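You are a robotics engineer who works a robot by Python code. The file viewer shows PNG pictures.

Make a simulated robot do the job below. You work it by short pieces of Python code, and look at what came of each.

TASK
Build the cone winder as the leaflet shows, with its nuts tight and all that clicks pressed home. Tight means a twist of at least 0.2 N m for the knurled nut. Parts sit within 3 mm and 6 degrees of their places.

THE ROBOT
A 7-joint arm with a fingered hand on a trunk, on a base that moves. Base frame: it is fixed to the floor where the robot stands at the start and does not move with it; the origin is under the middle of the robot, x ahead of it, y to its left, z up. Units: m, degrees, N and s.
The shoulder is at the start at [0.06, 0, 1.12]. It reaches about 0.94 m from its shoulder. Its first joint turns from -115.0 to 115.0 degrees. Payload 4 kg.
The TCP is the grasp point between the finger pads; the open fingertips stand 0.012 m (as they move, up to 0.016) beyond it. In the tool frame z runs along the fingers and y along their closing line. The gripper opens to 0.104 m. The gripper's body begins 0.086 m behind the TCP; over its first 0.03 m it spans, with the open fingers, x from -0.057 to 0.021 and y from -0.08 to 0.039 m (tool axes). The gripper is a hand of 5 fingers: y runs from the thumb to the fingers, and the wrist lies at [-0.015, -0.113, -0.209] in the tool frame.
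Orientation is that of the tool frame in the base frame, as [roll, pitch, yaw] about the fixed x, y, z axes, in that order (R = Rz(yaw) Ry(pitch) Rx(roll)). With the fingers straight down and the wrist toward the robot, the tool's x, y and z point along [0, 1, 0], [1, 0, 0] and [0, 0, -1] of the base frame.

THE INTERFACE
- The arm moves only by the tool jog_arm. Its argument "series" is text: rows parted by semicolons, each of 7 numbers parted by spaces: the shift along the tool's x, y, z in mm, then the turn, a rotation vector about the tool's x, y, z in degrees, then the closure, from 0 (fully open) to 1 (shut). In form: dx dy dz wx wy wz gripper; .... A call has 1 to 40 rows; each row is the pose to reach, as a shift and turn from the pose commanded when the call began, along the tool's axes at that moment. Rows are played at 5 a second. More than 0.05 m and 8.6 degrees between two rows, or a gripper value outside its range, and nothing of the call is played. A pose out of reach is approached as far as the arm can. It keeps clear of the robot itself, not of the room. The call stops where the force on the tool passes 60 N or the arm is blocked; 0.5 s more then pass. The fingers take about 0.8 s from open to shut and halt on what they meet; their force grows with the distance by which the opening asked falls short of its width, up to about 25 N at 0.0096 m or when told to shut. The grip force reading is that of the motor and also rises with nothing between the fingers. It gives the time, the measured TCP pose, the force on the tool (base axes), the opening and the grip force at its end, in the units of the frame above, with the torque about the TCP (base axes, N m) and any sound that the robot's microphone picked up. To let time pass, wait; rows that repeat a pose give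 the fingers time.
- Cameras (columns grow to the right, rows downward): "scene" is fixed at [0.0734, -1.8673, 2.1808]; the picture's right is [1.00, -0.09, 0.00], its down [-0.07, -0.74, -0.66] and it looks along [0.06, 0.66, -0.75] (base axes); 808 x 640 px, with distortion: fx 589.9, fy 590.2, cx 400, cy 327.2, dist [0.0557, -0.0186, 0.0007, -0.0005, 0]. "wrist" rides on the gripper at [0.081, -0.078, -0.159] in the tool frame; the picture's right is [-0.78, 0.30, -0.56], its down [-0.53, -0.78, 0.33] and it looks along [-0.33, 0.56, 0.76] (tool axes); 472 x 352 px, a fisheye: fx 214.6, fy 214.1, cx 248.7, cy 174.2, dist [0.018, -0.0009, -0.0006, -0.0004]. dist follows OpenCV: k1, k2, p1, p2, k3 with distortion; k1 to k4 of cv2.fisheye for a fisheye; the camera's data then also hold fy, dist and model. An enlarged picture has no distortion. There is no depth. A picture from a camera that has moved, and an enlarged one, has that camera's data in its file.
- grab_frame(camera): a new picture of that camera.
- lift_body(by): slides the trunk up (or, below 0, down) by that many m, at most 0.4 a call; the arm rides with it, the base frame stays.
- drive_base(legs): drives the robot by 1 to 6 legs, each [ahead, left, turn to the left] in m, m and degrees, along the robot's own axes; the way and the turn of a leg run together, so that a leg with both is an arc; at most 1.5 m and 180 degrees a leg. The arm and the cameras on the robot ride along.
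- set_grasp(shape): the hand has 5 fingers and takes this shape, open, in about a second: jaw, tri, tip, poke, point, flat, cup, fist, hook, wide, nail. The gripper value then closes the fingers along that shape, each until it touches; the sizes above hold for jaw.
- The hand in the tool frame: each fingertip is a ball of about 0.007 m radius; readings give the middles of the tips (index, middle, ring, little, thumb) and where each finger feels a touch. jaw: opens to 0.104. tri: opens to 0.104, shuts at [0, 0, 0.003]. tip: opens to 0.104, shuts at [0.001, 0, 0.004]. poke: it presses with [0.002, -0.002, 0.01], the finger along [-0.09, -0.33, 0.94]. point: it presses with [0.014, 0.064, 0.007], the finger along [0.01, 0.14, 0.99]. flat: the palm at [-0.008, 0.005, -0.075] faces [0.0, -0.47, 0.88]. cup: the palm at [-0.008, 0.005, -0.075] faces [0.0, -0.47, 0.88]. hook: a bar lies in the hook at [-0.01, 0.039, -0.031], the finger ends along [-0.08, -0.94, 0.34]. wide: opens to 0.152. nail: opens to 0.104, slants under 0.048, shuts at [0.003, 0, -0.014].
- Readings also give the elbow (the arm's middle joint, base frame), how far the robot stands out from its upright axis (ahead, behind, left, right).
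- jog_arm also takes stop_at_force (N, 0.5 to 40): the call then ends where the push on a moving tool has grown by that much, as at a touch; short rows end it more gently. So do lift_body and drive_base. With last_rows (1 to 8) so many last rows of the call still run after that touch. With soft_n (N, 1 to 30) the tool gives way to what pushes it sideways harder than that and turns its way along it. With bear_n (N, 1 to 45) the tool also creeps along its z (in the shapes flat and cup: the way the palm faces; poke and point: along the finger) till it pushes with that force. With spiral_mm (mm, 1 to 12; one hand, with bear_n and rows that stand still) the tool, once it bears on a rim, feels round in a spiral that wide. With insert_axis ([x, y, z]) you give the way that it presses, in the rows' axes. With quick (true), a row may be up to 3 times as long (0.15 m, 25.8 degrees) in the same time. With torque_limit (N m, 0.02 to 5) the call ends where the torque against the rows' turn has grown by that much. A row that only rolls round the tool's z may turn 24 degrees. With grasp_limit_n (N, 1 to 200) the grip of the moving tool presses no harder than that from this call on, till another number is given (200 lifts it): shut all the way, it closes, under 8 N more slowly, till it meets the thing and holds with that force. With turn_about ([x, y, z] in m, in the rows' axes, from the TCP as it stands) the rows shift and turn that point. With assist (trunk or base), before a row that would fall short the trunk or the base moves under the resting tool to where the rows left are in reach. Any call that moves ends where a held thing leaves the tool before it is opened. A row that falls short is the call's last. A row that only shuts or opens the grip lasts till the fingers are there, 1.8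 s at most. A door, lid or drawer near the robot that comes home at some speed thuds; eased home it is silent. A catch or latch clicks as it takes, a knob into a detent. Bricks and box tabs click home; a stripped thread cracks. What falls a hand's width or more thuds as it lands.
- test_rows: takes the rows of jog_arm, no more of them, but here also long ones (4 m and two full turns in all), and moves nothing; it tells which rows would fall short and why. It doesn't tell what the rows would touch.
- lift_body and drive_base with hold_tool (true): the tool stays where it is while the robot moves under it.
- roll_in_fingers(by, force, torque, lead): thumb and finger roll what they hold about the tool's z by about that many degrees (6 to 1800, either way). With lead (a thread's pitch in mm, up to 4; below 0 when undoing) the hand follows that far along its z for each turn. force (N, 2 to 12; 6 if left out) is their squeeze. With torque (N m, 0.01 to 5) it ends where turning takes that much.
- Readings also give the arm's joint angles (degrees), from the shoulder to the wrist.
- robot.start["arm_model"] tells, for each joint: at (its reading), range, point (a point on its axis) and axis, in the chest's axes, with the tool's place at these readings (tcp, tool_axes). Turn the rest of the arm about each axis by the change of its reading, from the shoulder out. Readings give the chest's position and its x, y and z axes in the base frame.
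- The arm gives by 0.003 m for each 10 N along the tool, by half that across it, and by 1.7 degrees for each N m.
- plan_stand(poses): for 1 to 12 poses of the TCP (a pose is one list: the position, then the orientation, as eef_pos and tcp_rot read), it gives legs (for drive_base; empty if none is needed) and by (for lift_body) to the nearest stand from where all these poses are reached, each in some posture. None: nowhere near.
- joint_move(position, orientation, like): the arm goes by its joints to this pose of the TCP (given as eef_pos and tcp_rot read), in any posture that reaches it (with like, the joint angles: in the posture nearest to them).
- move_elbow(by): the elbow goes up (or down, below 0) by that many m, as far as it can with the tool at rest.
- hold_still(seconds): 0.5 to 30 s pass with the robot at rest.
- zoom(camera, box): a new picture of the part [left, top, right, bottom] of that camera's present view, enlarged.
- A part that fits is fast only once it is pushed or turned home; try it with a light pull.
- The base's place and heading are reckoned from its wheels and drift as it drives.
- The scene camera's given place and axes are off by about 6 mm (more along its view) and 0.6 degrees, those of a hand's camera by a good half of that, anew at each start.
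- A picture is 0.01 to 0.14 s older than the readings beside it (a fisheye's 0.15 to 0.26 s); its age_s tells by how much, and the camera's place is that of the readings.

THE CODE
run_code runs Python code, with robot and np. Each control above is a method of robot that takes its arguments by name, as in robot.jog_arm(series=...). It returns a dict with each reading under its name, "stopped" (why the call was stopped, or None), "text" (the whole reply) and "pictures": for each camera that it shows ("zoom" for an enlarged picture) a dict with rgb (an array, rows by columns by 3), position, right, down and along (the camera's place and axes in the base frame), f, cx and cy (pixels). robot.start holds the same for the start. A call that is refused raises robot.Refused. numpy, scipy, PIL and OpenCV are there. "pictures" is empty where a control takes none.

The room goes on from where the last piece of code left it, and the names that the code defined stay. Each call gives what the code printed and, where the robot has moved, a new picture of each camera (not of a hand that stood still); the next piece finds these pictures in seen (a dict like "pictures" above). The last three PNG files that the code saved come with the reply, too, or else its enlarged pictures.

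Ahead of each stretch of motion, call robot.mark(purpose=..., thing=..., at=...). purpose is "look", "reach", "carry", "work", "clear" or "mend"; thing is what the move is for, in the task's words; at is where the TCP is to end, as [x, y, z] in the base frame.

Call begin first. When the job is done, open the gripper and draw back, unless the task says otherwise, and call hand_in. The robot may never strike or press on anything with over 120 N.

Request:
begin()

```text
The code runs in /workdir/runs/start0.
clock: 0.0
eef_pos: [0.5266, -0.1464, 1.0903]
tcp_rot: [179.9, 0.0, 90.0]
contact_force: [0.4, -0.6, 0.1]
torque: [0.0, 0.02, -0.01]
opening: 0.1035
gripper_force: 0.0
shape: jaw
fingertips: [[0.005, 0.0583, 0.0035], [-0.0116, 0.0592, 0.0039], [-0.0286, 0.0585, -0.0003], [-0.043, 0.057, -0.0187], [0.0007, -0.0599, 0.0017]]
joint angles: [16.8, 12.7, -9.1, 104.7, 32.5, 32.4, -48.1]
elbow: [0.1335, -0.0223, 1.4593]
trunk travel left (down, up): [-0.7, 0.29]
robot x, y, heading: [0.0005, 0.0019, -0.1]
stands out: [0.603, 0.276, 0.276, 0.276]
chest position: [0.0018, -0.0005, 1.1186]
chest axes: [[1.0, 0.0, -0.0011], [0.0, 1.0, -0.0002], [0.0011, 0.0002, 1.0]]
at 0 s; pictures: scene, wrist
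```

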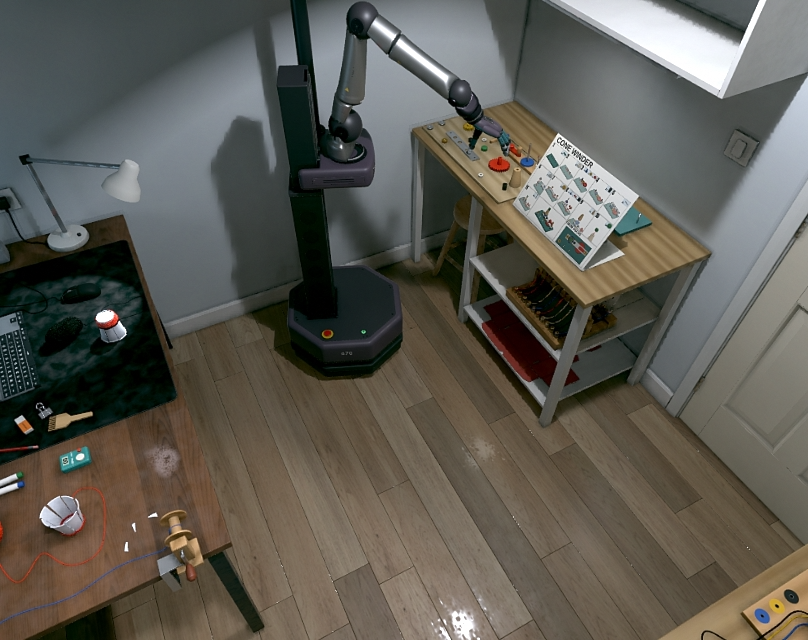

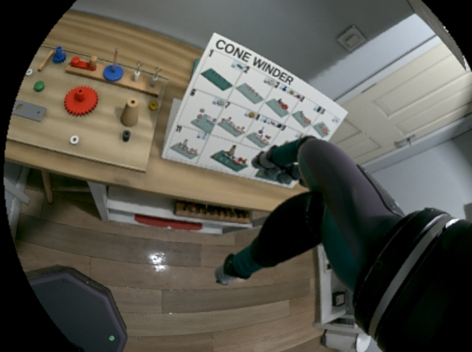

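```python
from PIL import Image
import cv2, json
print(robot.start.keys())
print(robot.start['arm_model'])
for k,v in robot.start['pictures'].items():
    print(k,{a:b for a,b in v.items() if a!='rgb'})
def save(p,name):
    Image.fromarray(p['rgb']).save(name)
z=robot.zoom(camera='scene',box=[505,125,645,275]); print(z['text']); save(z['pictures']['zoom'],'z1.png')
z=robot.zoom(camera='scene',box=[410,95,560,215]); save(z['pictures']['zoom'],'z2.png')
z=robot.zoom(camera='wrist',box=[155,25,350,190]); save(z['pictures']['zoom'],'z3.png');print(z['text'])
```

```text
dict_keys(['stopped', 'text', 'clock', 'eef_pos', 'tcp_rot', 'contact_force', 'torque', 'opening', 'gripper_force', 'shape', 'fingertips', 'joint angles', 'elbow', 'trunk travel left (down, up)', 'robot x, y, heading', 'stands out', 'chest position', 'chest axes', 'pictures', 'arm_model'])
{'at': [16.75, 12.74, -9.08, 104.71, 32.55, 32.41, -48.06], 'range': [[-112.0, 112.0], [-18.0, 155.0], [-147.0, 147.0], [2.0, 152.0], [-164.0, 164.0], [-115.0, 115.0], [-172.0, 172.0]], 'point': [[0.0589, -0.0002, -0.0998], [0.0588, -0.0003, 0.0002], [0.0809, -0.007, 0.1026], [0.1324, -0.0226, 0.3416], [0.2214, -0.0672, 0.2904], [0.4106, -0.1621, 0.1815], [0.4528, -0.162, 0.1256]], 'axis': [[0.0011, 0.0002, -1.0], [0.2882, 0.9576, 0.0005], [0.2101, -0.0638, 0.9756], [0.4321, 0.9012, -0.0342], [0.7948, -0.3985, -0.4576], [0.5935, 0.6678, 0.4492], [0.6032, 0.0006, -0.7976]], 'slides': [False, False, False, False, False, False, False], 'tcp': [0.5244, -0.1469, -0.0276], 'tool_axes': [[0.0002, 1.0, 0.0008], [1.0, -0.0002, 0.0017], [0.0017, 0.0008, -1.0]]}
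scene {'position': array([ 0.0734, -1.8673,  2.1808]), 'right': array([ 0.9957, -0.093 ,  0.    ]), 'down': array([-0.0696, -0.7447, -0.6637]), 'along': array([ 0.0617,  0.6608, -0.748 ]), 'f': 589.9, 'cx': 400.0, 'cy': 327.2, 'fy': 590.2, 'dist': array([ 0.0557, -0.0186,  0.0007, -0.0005,  0.    ]), 'model': 'radial', 'age_s': 0.046}
wrist {'position': array([ 0.4485, -0.0651,  1.2505]), 'right': array([ 0.2973, -0.7762,  0.5561]), 'down': array([-0.7769, -0.5352, -0.3317]), 'along': array([ 0.5551, -0.3334, -0.7621]), 'f': 214.6, 'cx': 248.7, 'cy': 174.2, 'fy': 214.1, 'dist': array([ 0.018 , -0.0009, -0.0006, -0.0004]), 'model': 'fisheye', 'age_s': 0.215}
4.31 times; it has an f, cx and cy of its own
1.87 times; it has an f, cx and cy of its own
at 0 s; pictures: z1.png, z2.png, z3.png
```

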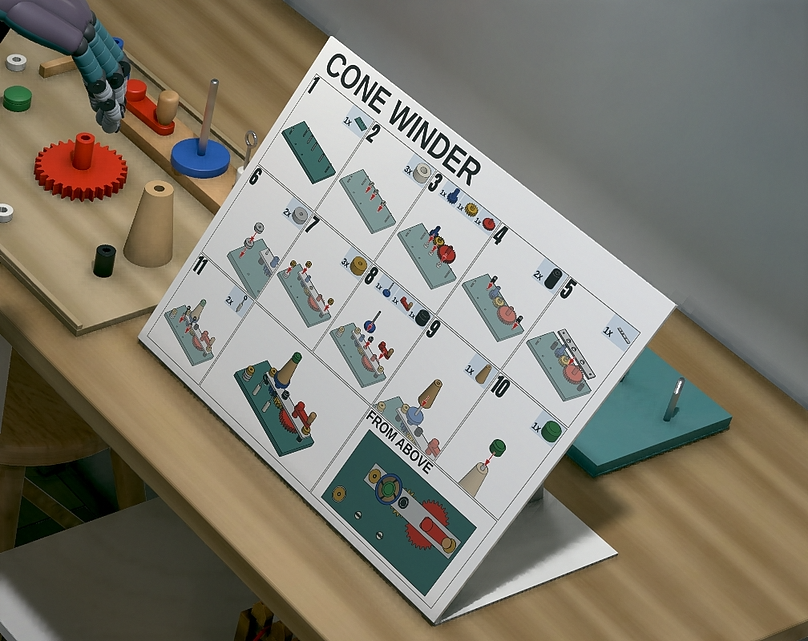

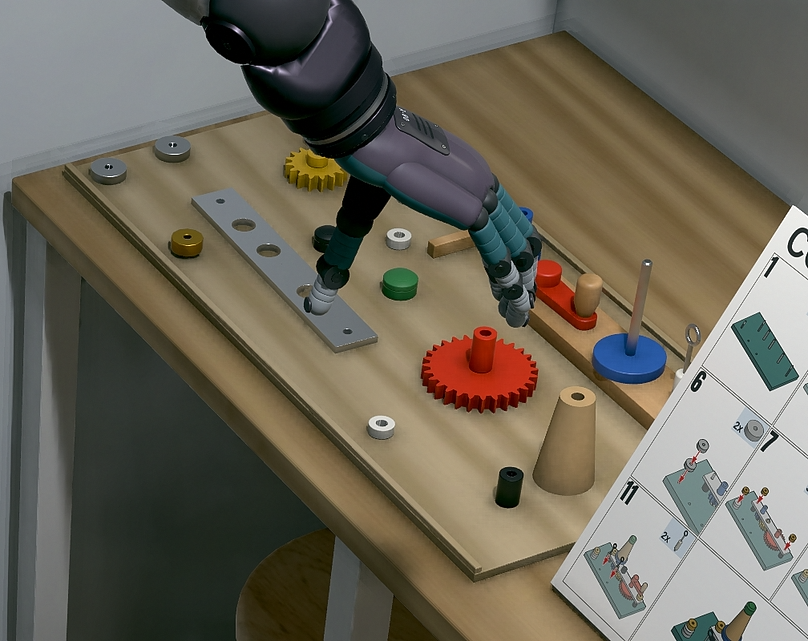

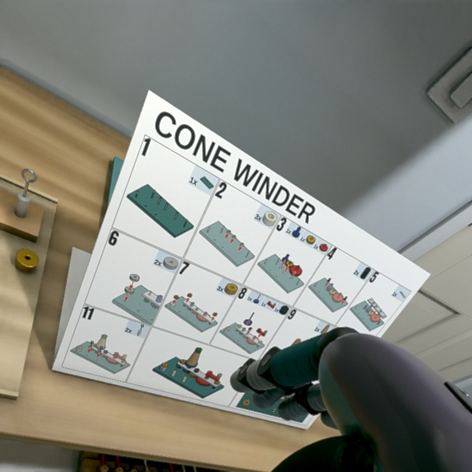

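```python
def zoom(cam,box,name=None,scale=1):
    z=robot.zoom(camera=cam,box=box)['pictures']['zoom']
    if name:
        im=Image.fromarray(z['rgb'])
        if scale!=1: im=im.resize((int(im.width*scale),int(im.height*scale)),Image.LANCZOS)
        im.save(name)
    return z
zoom('wrist',[190,50,255,115],'a.png',2)
zoom('wrist',[235,70,300,135],'b.png',2)
zoom('wrist',[275,90,340,155],'c.png',2)
```

```text
at 0 s; pictures: a.png, b.png, c.png
```

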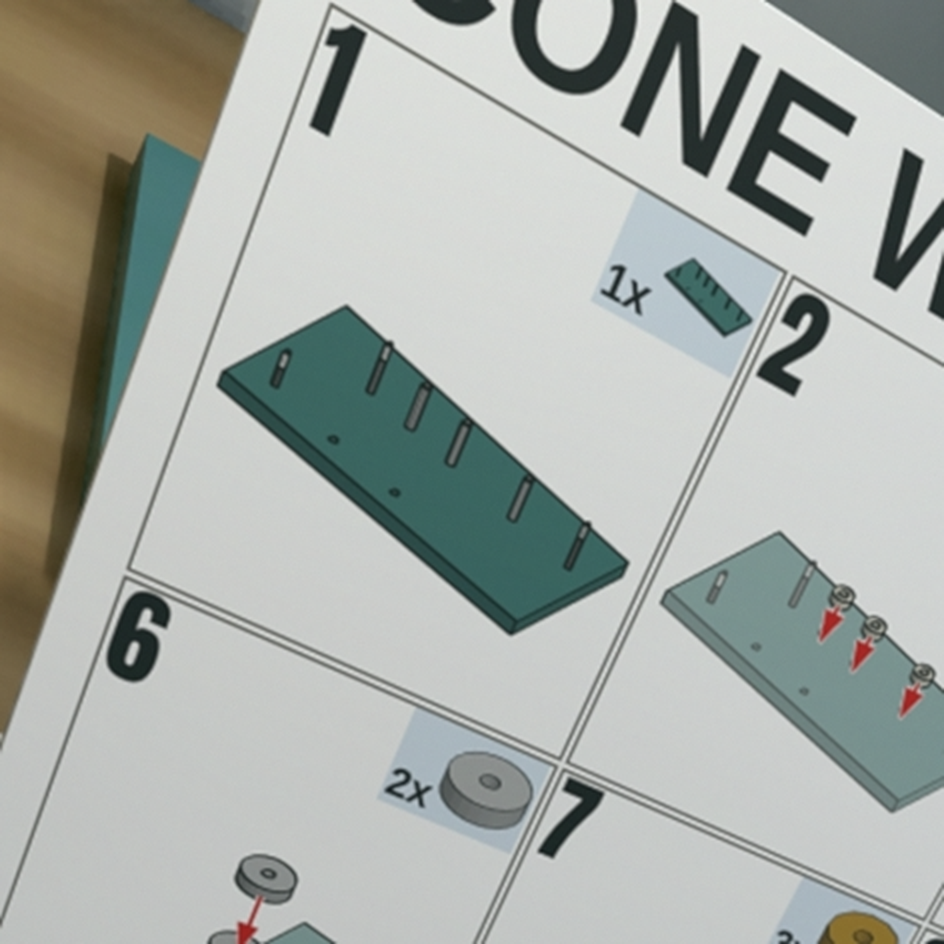

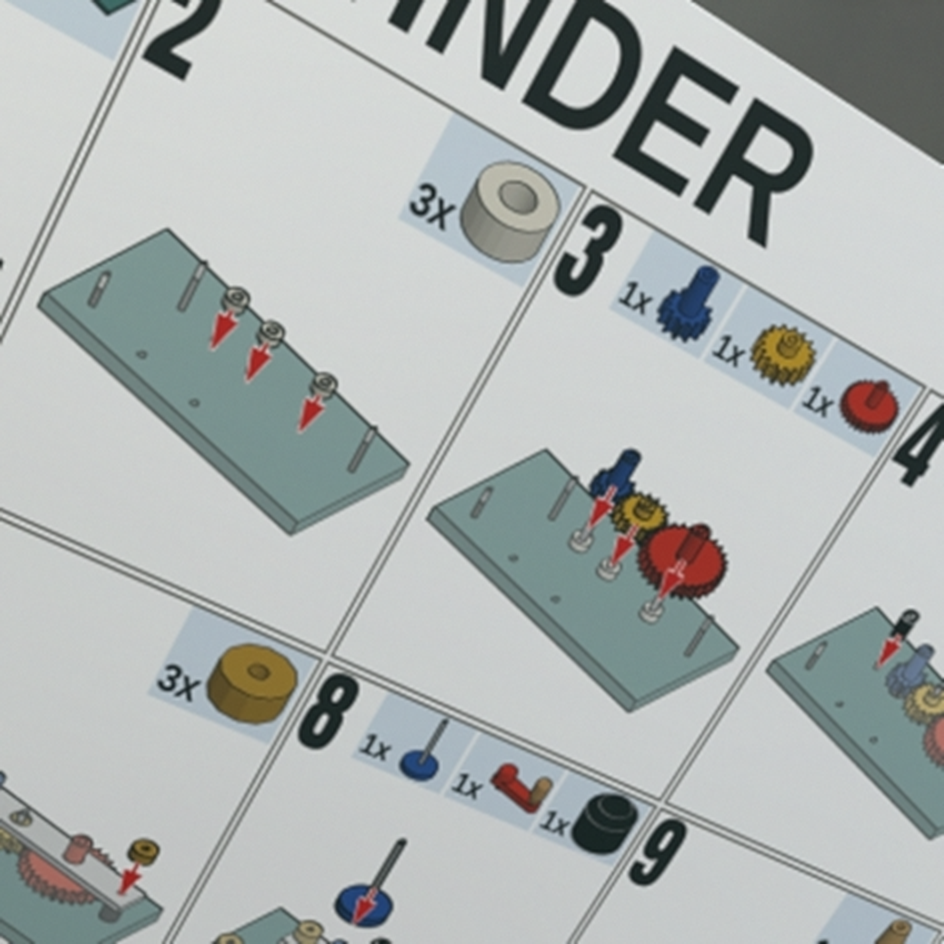

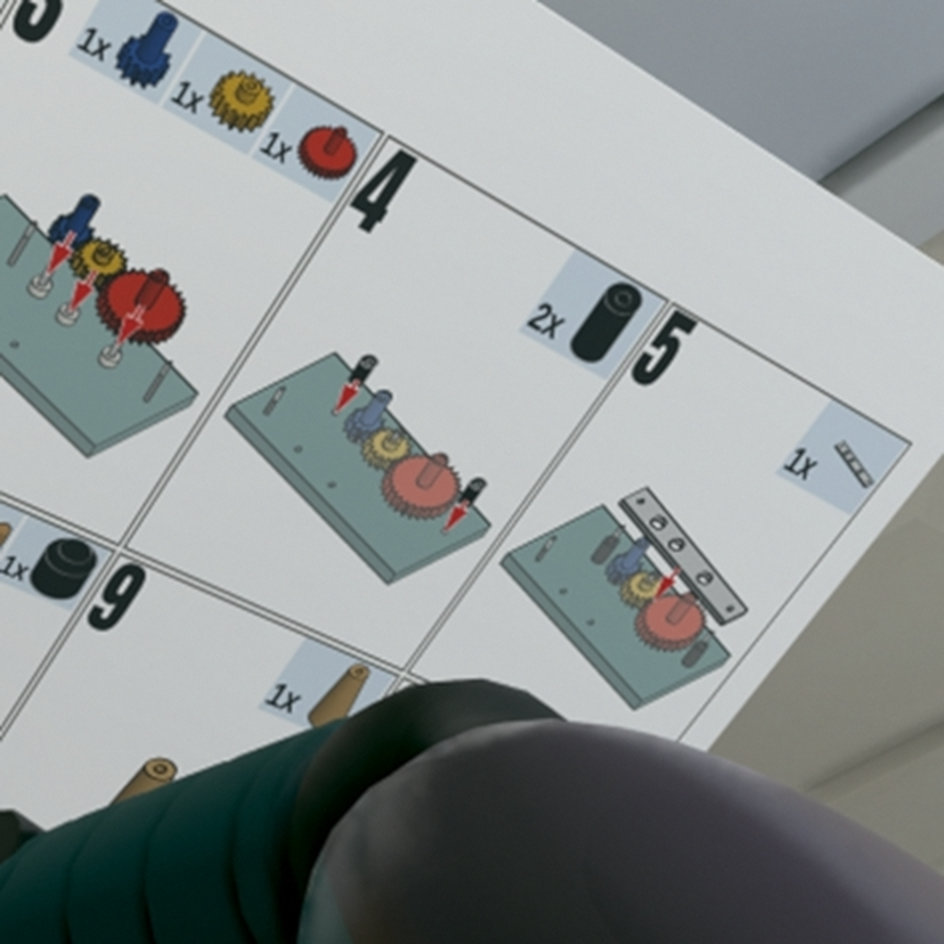

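```python
zoom('wrist',[165,95,230,160],'a.png',2)
zoom('wrist',[205,105,270,170],'b.png',2)
zoom('scene',[530,195,615,270],'c.png',1.5)
```

```text
at 0 s; pictures: a.png, b.png, c.png
```

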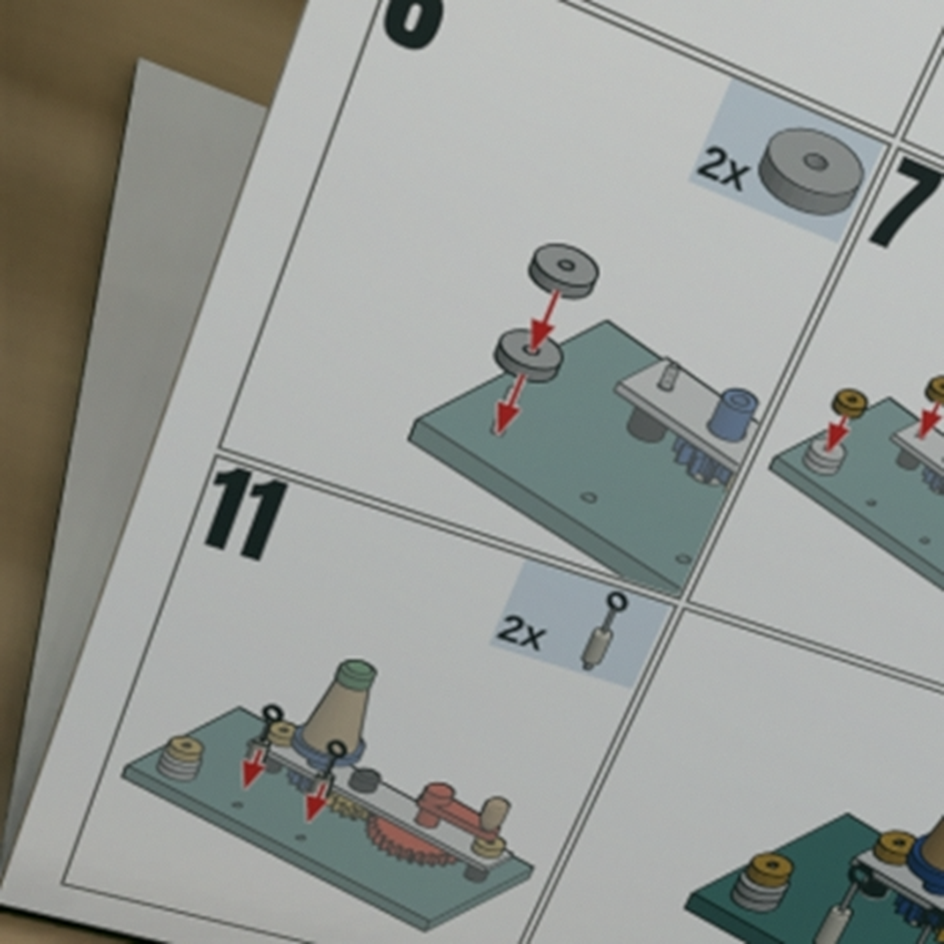

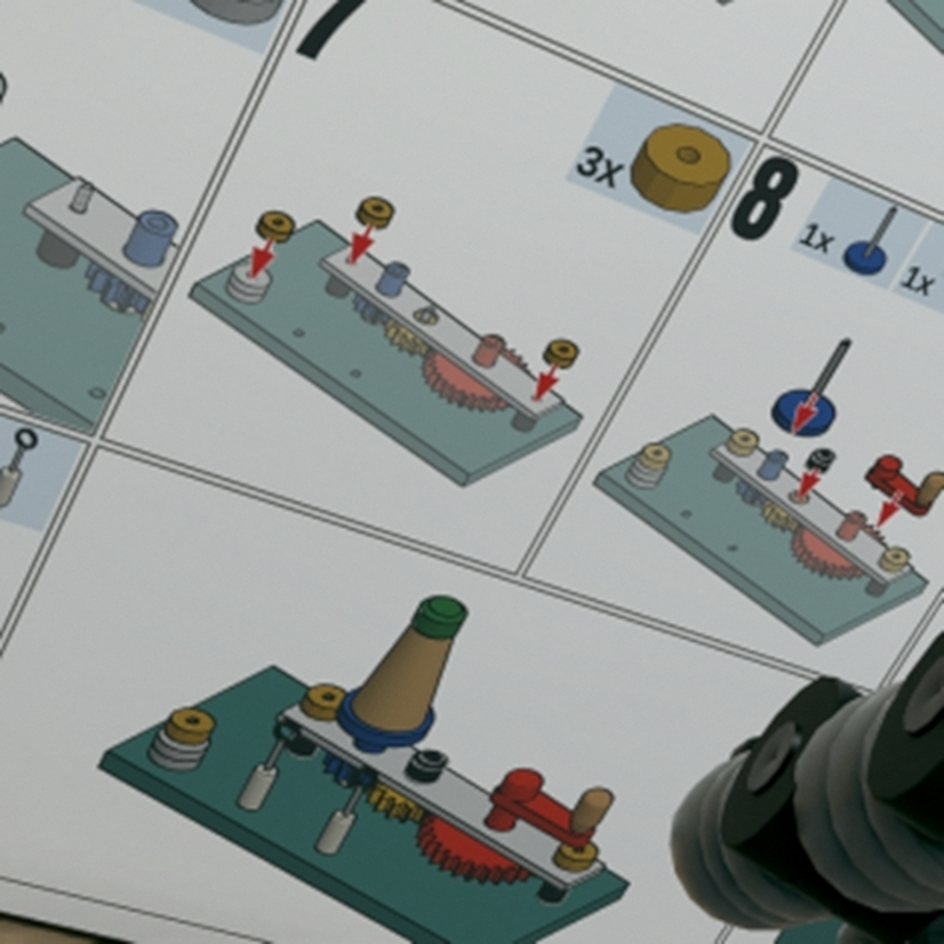

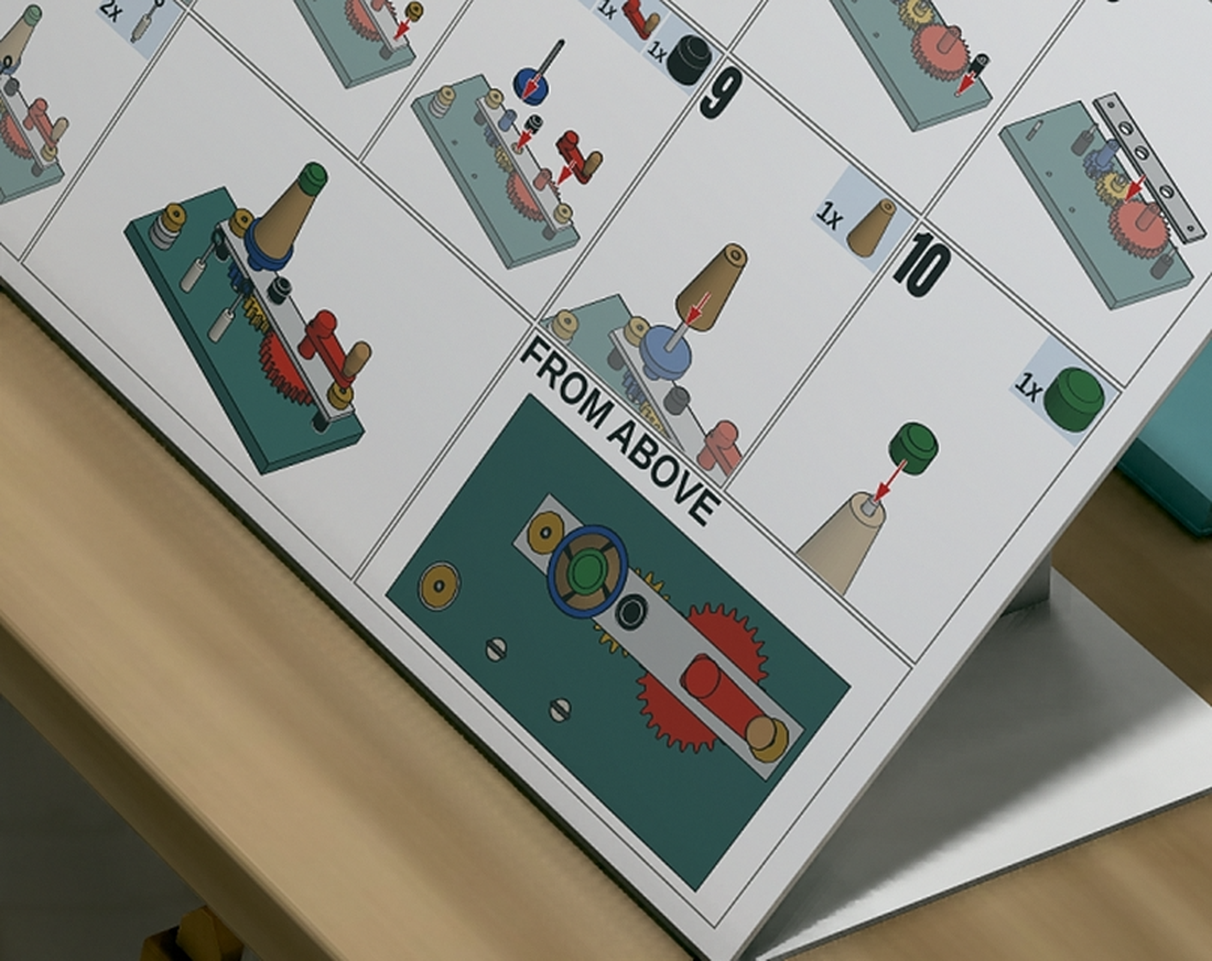

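```python
from scipy.spatial.transform import Rotation as Rot
from scipy.optimize import least_squares
def ray(p,u,v):
    x=(u-p['cx'])/p['f']; y=(v-p['cy'])/p.get('fy',p['f'])
    m=p.get('model')
    if m=='fisheye':
        td=np.hypot(x,y); k=p['dist']; t=td
        for _ in range(20): t=td/(1+k[0]*t**2+k[1]*t**4+k[2]*t**6+k[3]*t**8)
        s=np.sin(t)/max(td,1e-9); d=np.array([x*s,y*s,np.cos(t)])
    elif m=='radial':
        K=np.array([[p['f'],0,p['cx']],[0,p['fy'],p['cy']],[0,0,1]])
        x,y=cv2.undistortPoints(np.array([[[u,v]]],float),K,np.array(p['dist']))[0,0]; d=np.array([x,y,1])
    else: d=np.array([x,y,1.])
    w=d[0]*p['right']+d[1]*p['down']+d[2]*p['along']
    return np.array(p['position']),w/np.linalg.norm(w)
def proj(p,X):
    X=np.asarray(X,float); d=X-p['position']; c=np.array([d@p['right'],d@p['down'],d@p['along']])
    m=p.get('model')
    if m=='fisheye':
        r=np.hypot(c[0],c[1]); t=np.arctan2(r,c[2]); k=p['dist']; td=t*(1+k[0]*t**2+k[1]*t**4+k[2]*t**6+k[3]*t**8)
        x,y=c[0]/r*td,c[1]/r*td
    elif m=='radial':
        x,y=c[0]/c[2],c[1]/c[2]; k=p['dist']; r2=x*x+y*y; s=1+k[0]*r2+k[1]*r2*r2
        x,y=x*s+2*k[2]*x*y+k[3]*(r2+2*x*x), y*s+k[2]*(r2+2*y*y)+2*k[3]*x*y
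    else: x,y=c[0]/c[2],c[1]/c[2]
    return np.array([p['cx']+p['f']*x,p['cy']+p.get('fy',p['f'])*y])
def onz(p,u,v,z):
    o,d=ray(p,u,v); return o+d*(z-o[2])/d[2]
def tri(obs):
    A=np.zeros((3,3));b=np.zeros(3);rs=[]
    for p,u,v in obs:
        o,d=ray(p,u,v);M=np.eye(3)-np.outer(d,d);A+=M;b+=M@o;rs.append((o,M))
    X=np.linalg.solve(A,b)
    return X,[round(float(np.linalg.norm(M@(X-o)))*1000,1) for o,M in rs]
np.set_printoptions(precision=4,suppress=True,linewidth=160)
S1=zoom('scene',[465,120,565,200],'a.png',1)
print({a:b for a,b in S1.items() if a!='rgb'},S1['rgb'].shape)
W1=zoom('wrist',[0,20,180,200],'b.png',2)
print({a:b for a,b in W1.items() if a!='rgb'},W1['rgb'].shape)
S2=zoom('scene',[575,180,675,280],'c.png',1)
```

```text
{'position': array([ 0.0734, -1.8673,  2.1808]), 'right': array([ 0.9957, -0.093 ,  0.    ]), 'down': array([-0.0696, -0.7447, -0.6637]), 'along': array([ 0.0617,  0.6608, -0.748 ]), 'f': 4765.5, 'cx': -519.7, 'cy': 1662.4, 'age_s': 0.046} (641, 808, 3)
{'position': array([ 0.4485, -0.0651,  1.2505]), 'right': array([ 0.2973, -0.7762,  0.5561]), 'down': array([-0.7769, -0.5352, -0.3317]), 'along': array([ 0.5551, -0.3334, -0.7621]), 'f': 110.1, 'cx': 235.8, 'cy': 235.8, 'age_s': 0.215} (472, 472, 3)
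at 0 s; pictures: a.png, b.png, c.png
```

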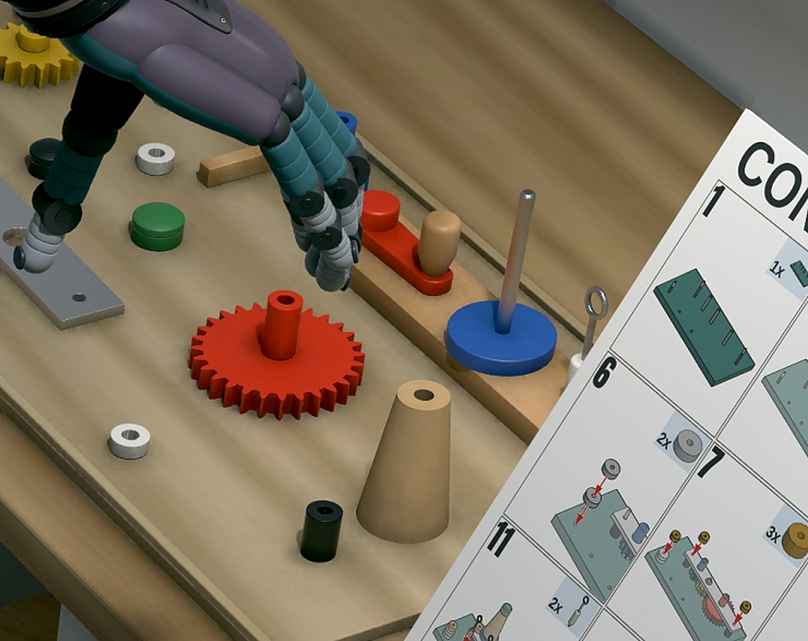

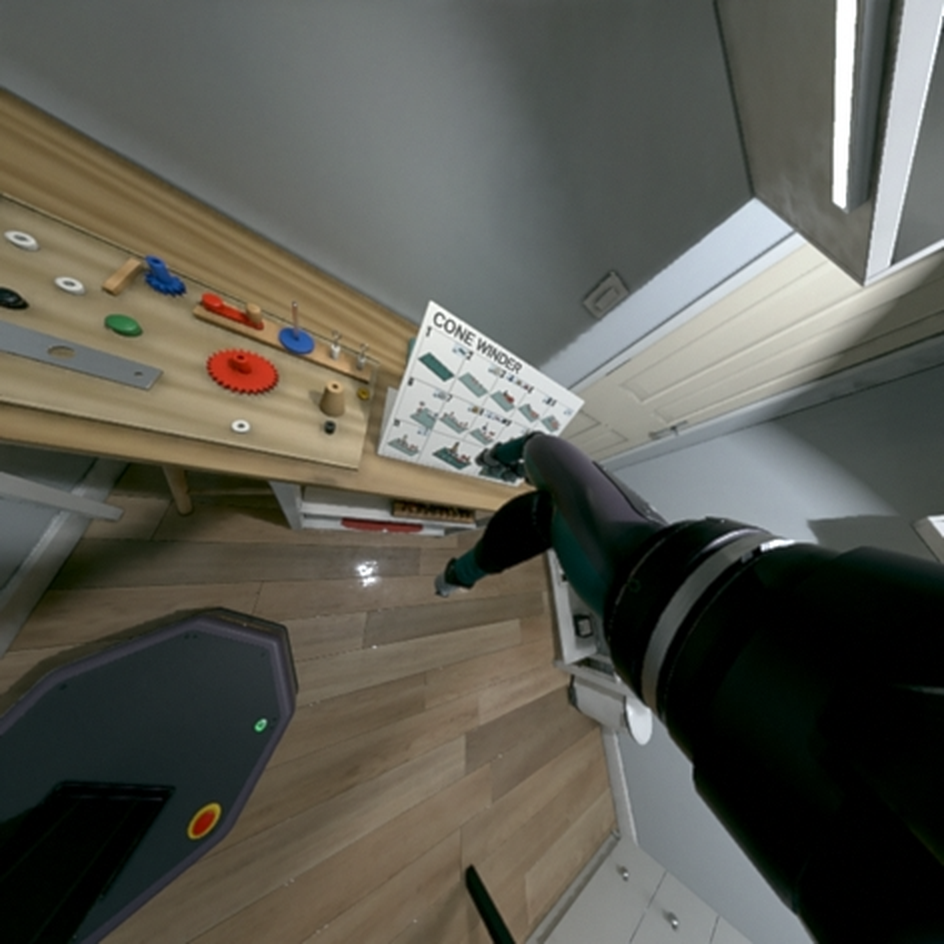

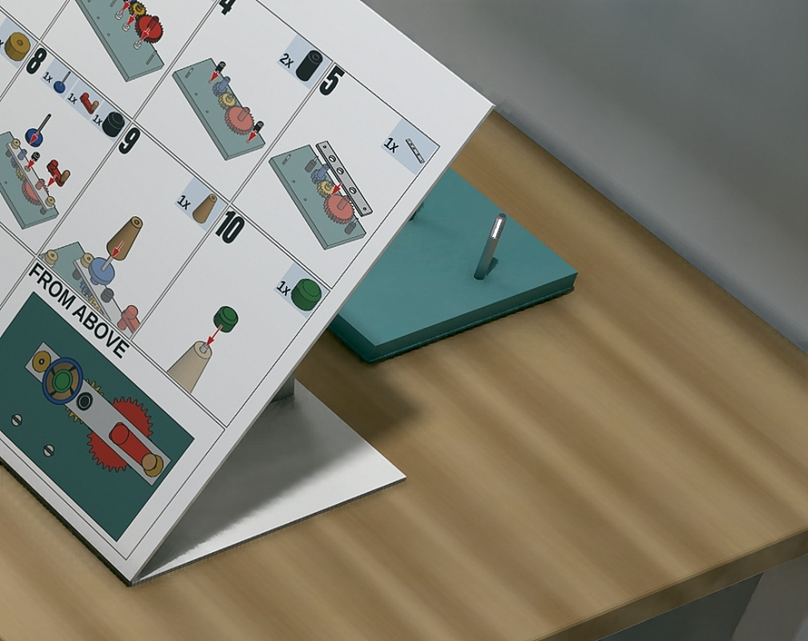

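```python
def info(p): print({a:(np.round(b,4).tolist() if not isinstance(b,str) else b) for a,b in p.items() if a!='rgb'},p['rgb'].shape)
W2=zoom('wrist',[60,35,180,155],'a.png',2); info(W2)
W3=zoom('wrist',[10,20,100,140],'b.png',2); info(W3)
S3=zoom('scene',[410,100,510,180],'c.png',1); info(S3)
```

```text
{'position': [0.4485, -0.0651, 1.2505], 'right': [0.2973, -0.7762, 0.5561], 'down': [-0.7769, -0.5352, -0.3317], 'along': [0.5551, -0.3334, -0.7621], 'f': 409.5, 'cx': 607.7, 'cy': 479.6, 'age_s': 0.215} (472, 472, 3)
{'position': [0.4485, -0.0651, 1.2505], 'right': [0.2973, -0.7762, 0.5561], 'down': [-0.7769, -0.5352, -0.3317], 'along': [0.5551, -0.3334, -0.7621], 'f': 241.6, 'cx': 518.0, 'cy': 518.0, 'age_s': 0.215} (472, 472, 3)
{'position': [0.0734, -1.8673, 2.1808], 'right': [0.9957, -0.093, 0.0], 'down': [-0.0696, -0.7447, -0.6637], 'along': [0.0617, 0.6608, -0.748], 'f': 4787.0, 'cx': -81.1, 'cy': 1829.9, 'age_s': 0.046} (641, 808, 3)
at 0 s; pictures: a.png, b.png, c.png
```

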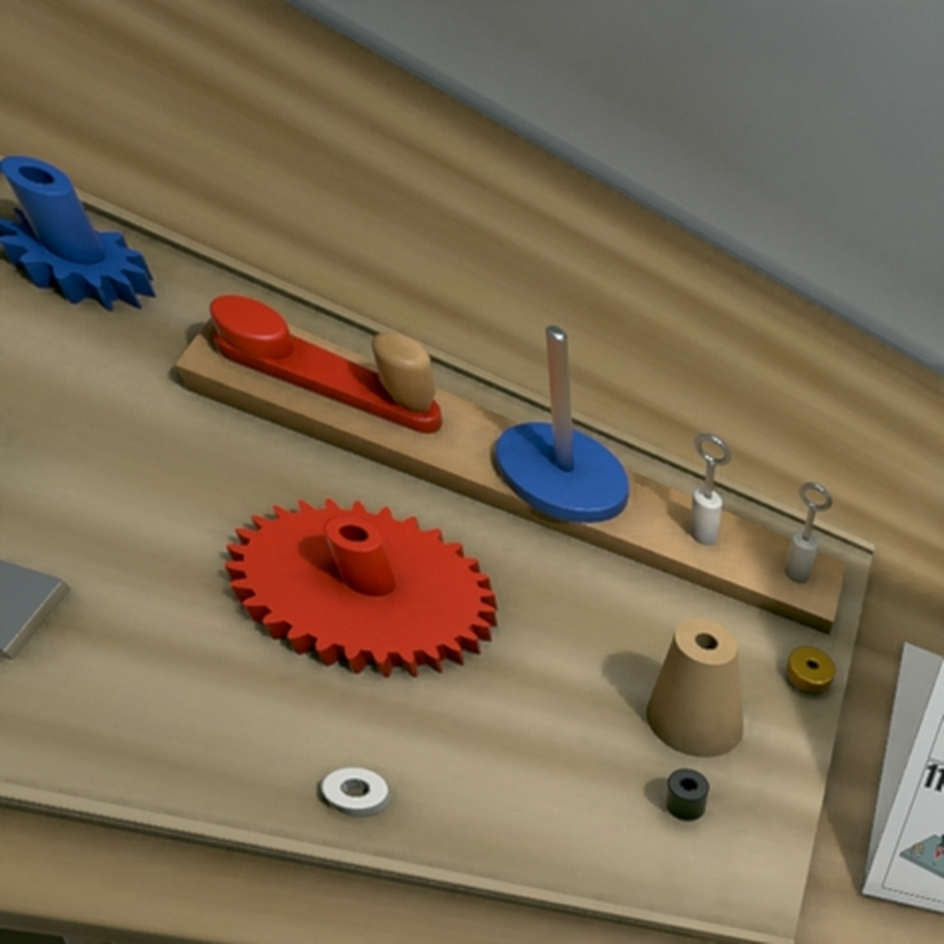

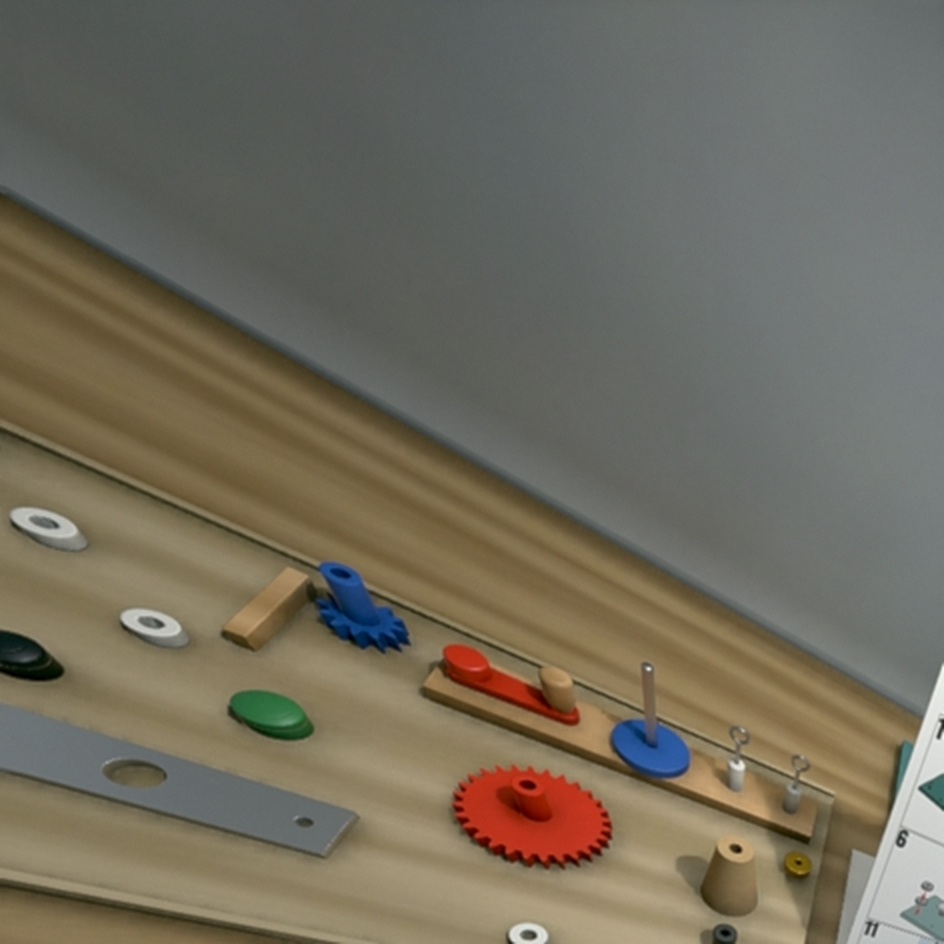

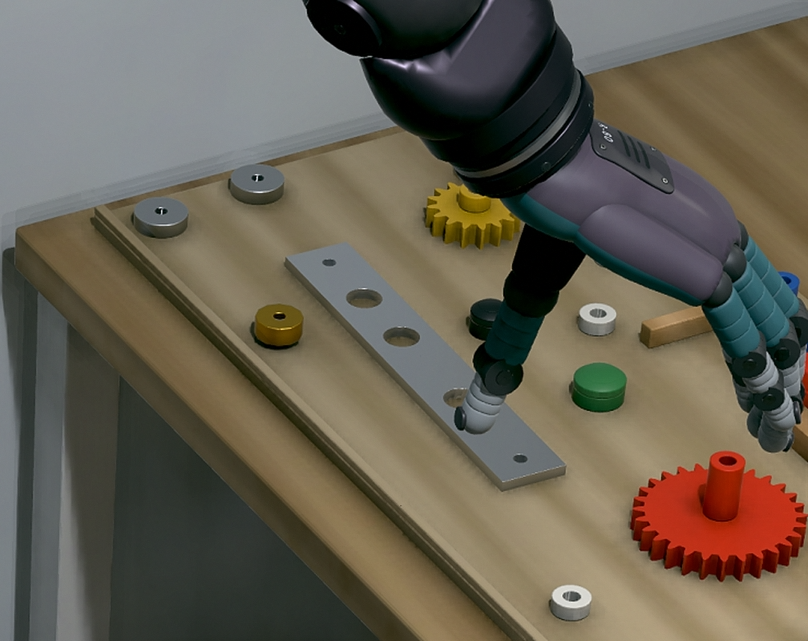

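```python
pts={'redtop':[(S1,286,299),(W2,353/2,533/2)],
'conetop':[(S1,424,395),(W2,707/2,641/2)],
'sleeve':[(S1,323,510),(W2,688/2,785/2)],
'sp1':[(S1,130,435),(W2,355/2,788/2)],
'spindle':[(S1,527,192),(W2,557/2,333/2)],
'eye':[(S1,596,303),(W2,713/2,449/2)],
'green':[(S1,158,217),(W3,268/2,708/2)],
'sp2':[(S1,155,153),(W3,152/2,623/2)],
'bridgehole':[(S1,79,297),(W3,304/2,822/2)],
}
for k,o in pts.items(): print(k,*tri(o))
sc=robot.start['pictures']['scene']; wr=robot.start['pictures']['wrist']
for k,o in {'leafTL':[(sc,558,133),(wr,214,33)],'leafTR':[(sc,639,196),(wr,348,112)],'leafBL':[(sc,513,204),(wr,162,158)]}.items(): print(k,*tri(o))
```

```text
redtop [0.6776 0.2056 0.8329] [0.5, 0.5]
conetop [0.7159 0.0769 0.8595] [1.1, 1.1]
sleeve [0.6669 0.0512 0.8143] [1.2, 1.2]
sp1 [0.5906 0.145  0.7986] [1.2, 1.2]
spindle [0.7897 0.1973 0.8921] [0.1, 0.1]
eye [0.8153 0.1389 0.8653] [0.9, 0.9]
green [0.6387 0.3302 0.8057] [0.7, 0.7]
sp2 [0.6496 0.396  0.8034] [0.6, 0.6]
bridgehole [0.5864 0.2689 0.7993] [1.0, 1.0]
leafTL [0.8193 0.0121 1.0448] [0.0, 0.0]
leafTR [ 0.977  -0.3752  1.0431] [2.5, 2.5]
leafBL [ 0.6812 -0.0457  0.7884] [0.1, 0.1]
at 0 s; pictures: none, as the robot has not moved
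```

```python
for n,(u,v,z) in {'plateBR':(577,274,.797),'plateFR':(372,347,.797),'stud':(481,277,.797),'foot':(405,479,.787),'leafBR':(132,582,.787),'tableback':(808,380,.785),'tb2':(495,110,.785)}.items(): print(n,onz(S2,u,v,z))
for n,(u,v) in {'FL':(412,128),'BL':(514,101),'BR':(711,253),'FR':(586,305)}.items(): print(n,onz(sc,u,v,.785))
for n,(u,v) in {'legFR':(545,425),'legFL':(416,262),'wall1':(170,338),'wall2':(290,305),'wall3':(670,410),'stool':(436,274)}.items(): print(n,onz(sc,u,v,0))
print('cupboard',tri([(sc,721,98),(W1,868/2,283/2)]))
for u,v in [(721,98),(546,0),(808,68)]:
    print([onz(sc,u,v,z) for z in (1.4,1.5,1.6)])
zoom('scene',[400,0,808,330],'a.png',1.5);
```

```text
plateBR [ 1.1593 -0.2185  0.797 ]
plateFR [ 1.0199 -0.271   0.797 ]
stud [ 1.1034 -0.216   0.797 ]
foot [ 1.0068 -0.3705  0.787 ]
leafBR [ 0.8333 -0.4371  0.787 ]
tableback [ 1.2632 -0.3081  0.785 ]
tb2 [ 1.178  -0.0465  0.785 ]
FL [0.3532 0.5484 0.785 ]
BL [0.8589 0.7399 0.785 ]
BR [ 1.3072 -0.3889  0.785 ]
FR [ 0.8006 -0.5942  0.785 ]
legFR [ 0.8208 -0.5568  0.    ]
legFL [0.3849 0.5262 0.    ]
wall1 [-0.8578  0.0935  0.    ]
wall2 [-0.2914  0.2622  0.    ]
wall3 [ 1.3788 -0.5289  0.    ]
stool [0.4813 0.4213 0.    ]
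cupboard (array([ 1.0287, -0.487 ,  1.4208]), [2.9, 2.9])
[array([ 1.0513, -0.4554,  1.4   ]), array([ 0.926 , -0.6363,  1.5   ]), array([ 0.8008, -0.8171,  1.6   ])]
[array([0.766 , 0.2462, 1.4   ]), array([ 0.6773, -0.0245,  1.5   ]), array([ 0.5886, -0.2952,  1.6   ])]
[array([ 1.3572, -0.3236,  1.4   ]), array([ 1.1928, -0.5213,  1.5   ]), array([ 1.0283, -0.719 ,  1.6   ])]
at 0 s; pictures: a.png
```

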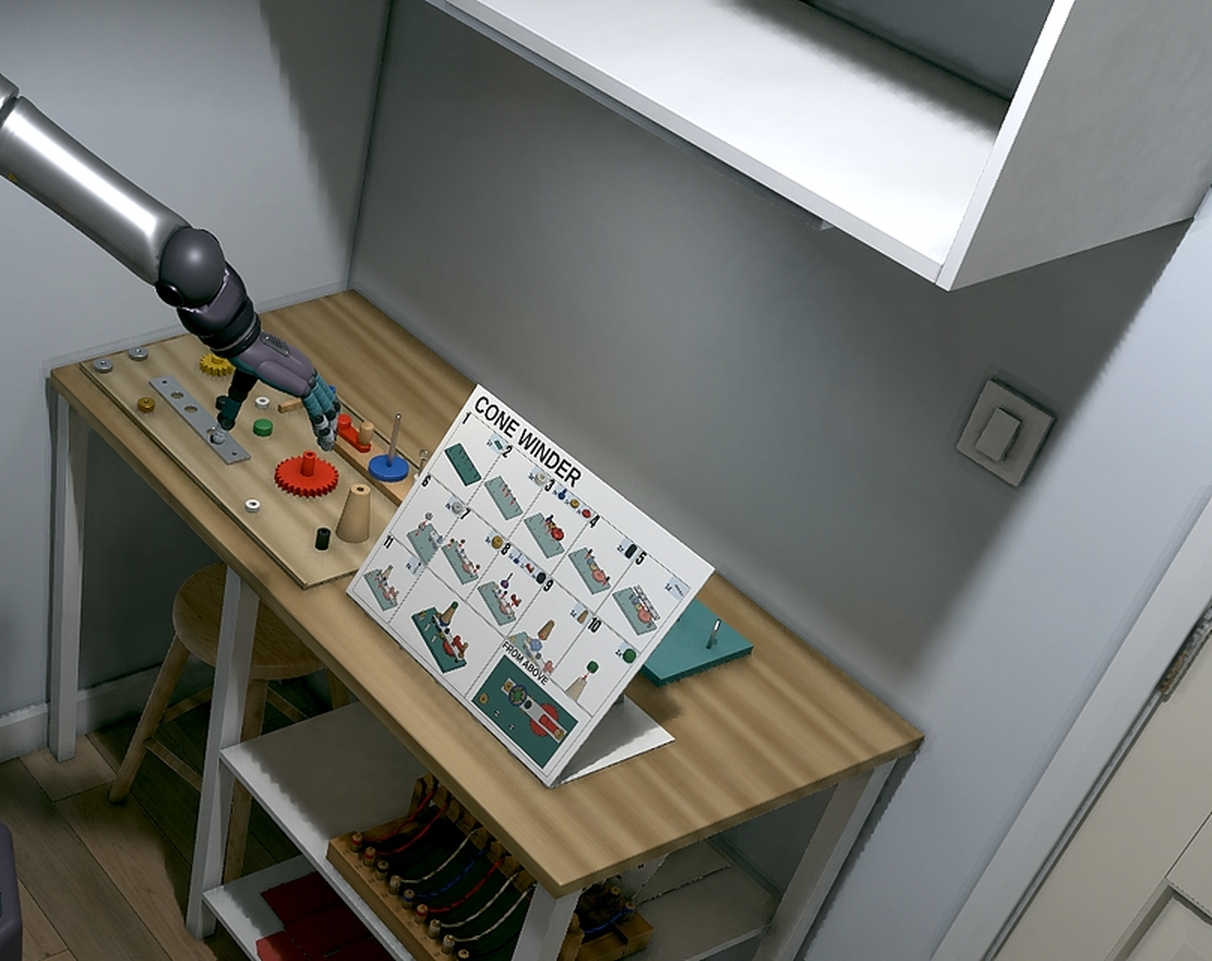

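```python
th=np.radians(21.5); U=np.array([np.cos(th),np.sin(th),0]); V=np.array([-np.sin(th),np.cos(th),0]); EZ=np.array([0,0,1.])
def T(X): X=np.asarray(X); return np.array([X@U,X@V,X[2]])
def Bf(a,b=None,z=None):
    if b is None: a,b,z=a
    return a*U+b*V+z*EZ
A1=zoom('scene',[320,0,520,160],'a.png',1.3)
A2=zoom('scene',[400,190,680,440],'b.png',1.3)
for n,(u,v) in {'legFR':(545,426),'legFL':(416,263),'legMid':(463,322),'wall1':(170,338),'wall2':(290,305),'wall3':(670,410),'stool':(436,275)}.items(): print(n,T(onz(sc,u,v,0)))
for k,o in pts.items(): print(k,T(tri(o)[0]))
```

```text
legFR [ 0.5567 -0.8229  0.    ]
legFL [0.5472 0.3413 0.    ]
legMid [ 0.5529 -0.1484  0.    ]
wall1 [-0.7638  0.4014  0.    ]
wall2 [-0.175   0.3508  0.    ]
wall3 [ 1.0891 -0.9974  0.    ]
stool [0.5984 0.2088 0.    ]
redtop [ 0.7058 -0.057   0.8329]
conetop [ 0.6943 -0.1908  0.8595]
sleeve [ 0.6393 -0.1968  0.8143]
sp1 [ 0.6026 -0.0816  0.7986]
spindle [ 0.8071 -0.1059  0.8921]
eye [ 0.8095 -0.1696  0.8653]
green [0.7152 0.0732 0.8057]
sp2 [0.7496 0.1304 0.8034]
bridgehole [0.6442 0.0353 0.7993]
at 0 s; pictures: a.png, b.png
```

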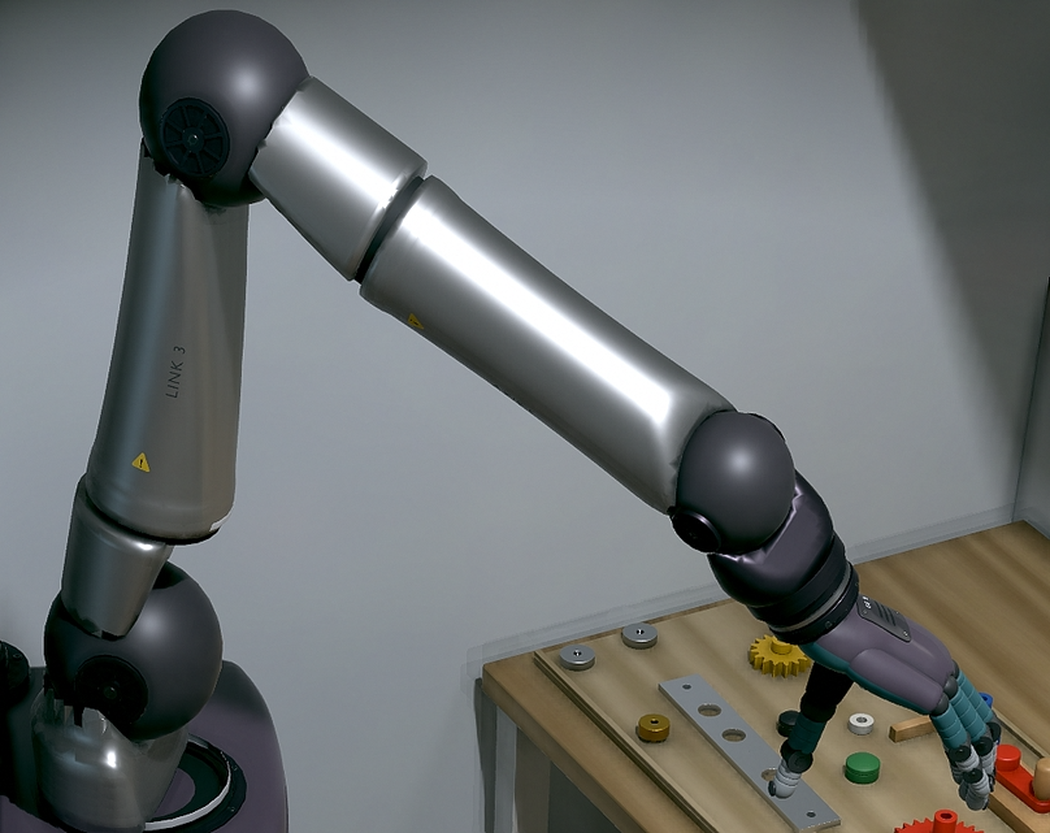

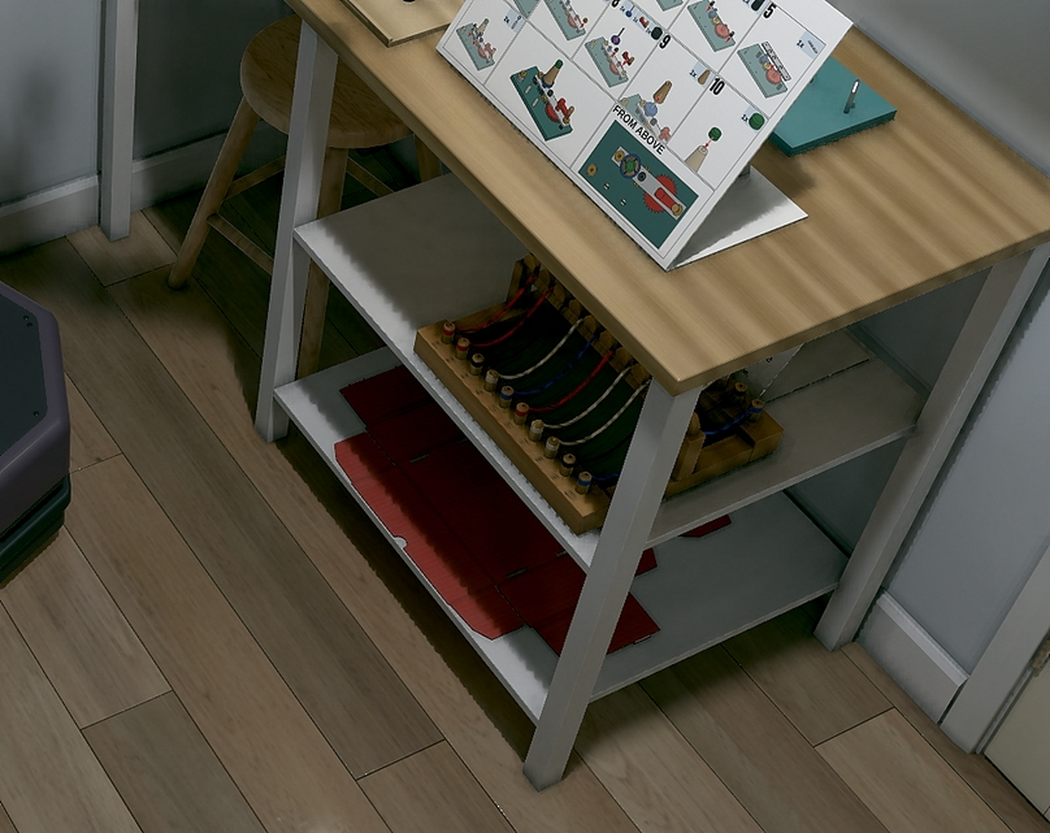

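```python
L=zoom('scene',[540,215,600,275],'a.png',1)
TL=tri([(sc,558,133),(wr,214,33)])[0]; BLf=tri([(sc,513,204),(wr,162,158)])[0]
ex=-V; ey=BLf-TL; ey-=ex*(ey@ex); print(np.linalg.norm(ey)); ey/=np.linalg.norm(ey)
def rect(p,o,ex,ey,w,h,res):
    xs=np.arange(0,w,res); ys=np.arange(0,h,res); X,Y=np.meshgrid(xs,ys)
    P=o+X[...,None]*ex+Y[...,None]*ey; d=P-p['position']
    c=np.stack([d@p['right'],d@p['down'],d@p['along']],-1)
    if p.get('model')=='fisheye':
        r=np.hypot(c[...,0],c[...,1]); t=np.arctan2(r,c[...,2]); k=p['dist']; td=t*(1+k[0]*t**2+k[1]*t**4+k[2]*t**6+k[3]*t**8)
        x,y=c[...,0]/r*td,c[...,1]/r*td
    else: x,y=c[...,0]/c[...,2],c[...,1]/c[...,2]
    return cv2.remap(p['rgb'],(p['cx']+p['f']*x).astype('f'),(p['cy']+p.get('fy',p['f'])*y).astype('f'),cv2.INTER_CUBIC)
im=rect(L,TL+ex*0.265+ey*0.19,ex,ey,0.16,0.11,0.00015); Image.fromarray(im).save('a.png')
for n,(u,v) in {'h1':(329,262),'h2':(364,297),'h3':(401,336),'h4':(459,397),'h5':(520,458),'c1':(286,259),'c2':(345,243),'c3':(566,467),'c4':(502,484),'disc1':(161,211),'disc2':(257,178),'nut':(279,316),'yellow':(474,200)}.items(): print(n,T(onz(S3,u,v,.7995)))
```

```text
0.29688618607468387
h1 [0.6507 0.2457 0.7995]
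h2 [0.6497 0.2064 0.7995]
h3 [0.6477 0.1639 0.7995]
h4 [0.6446 0.0991 0.7995]
h5 [0.643  0.0355 0.7995]
c1 [0.6314 0.2589 0.7995]
c2 [0.6684 0.2587 0.7995]
c3 [0.6598 0.0177 0.7995]
c4 [0.6221 0.0192 0.7995]
disc1 [0.5947 0.3334 0.7995]
disc2 [0.6592 0.3401 0.7995]
nut [0.5994 0.2105 0.7995]
yellow [0.7547 0.2655 0.7995]
at 0 s; pictures: a.png
```

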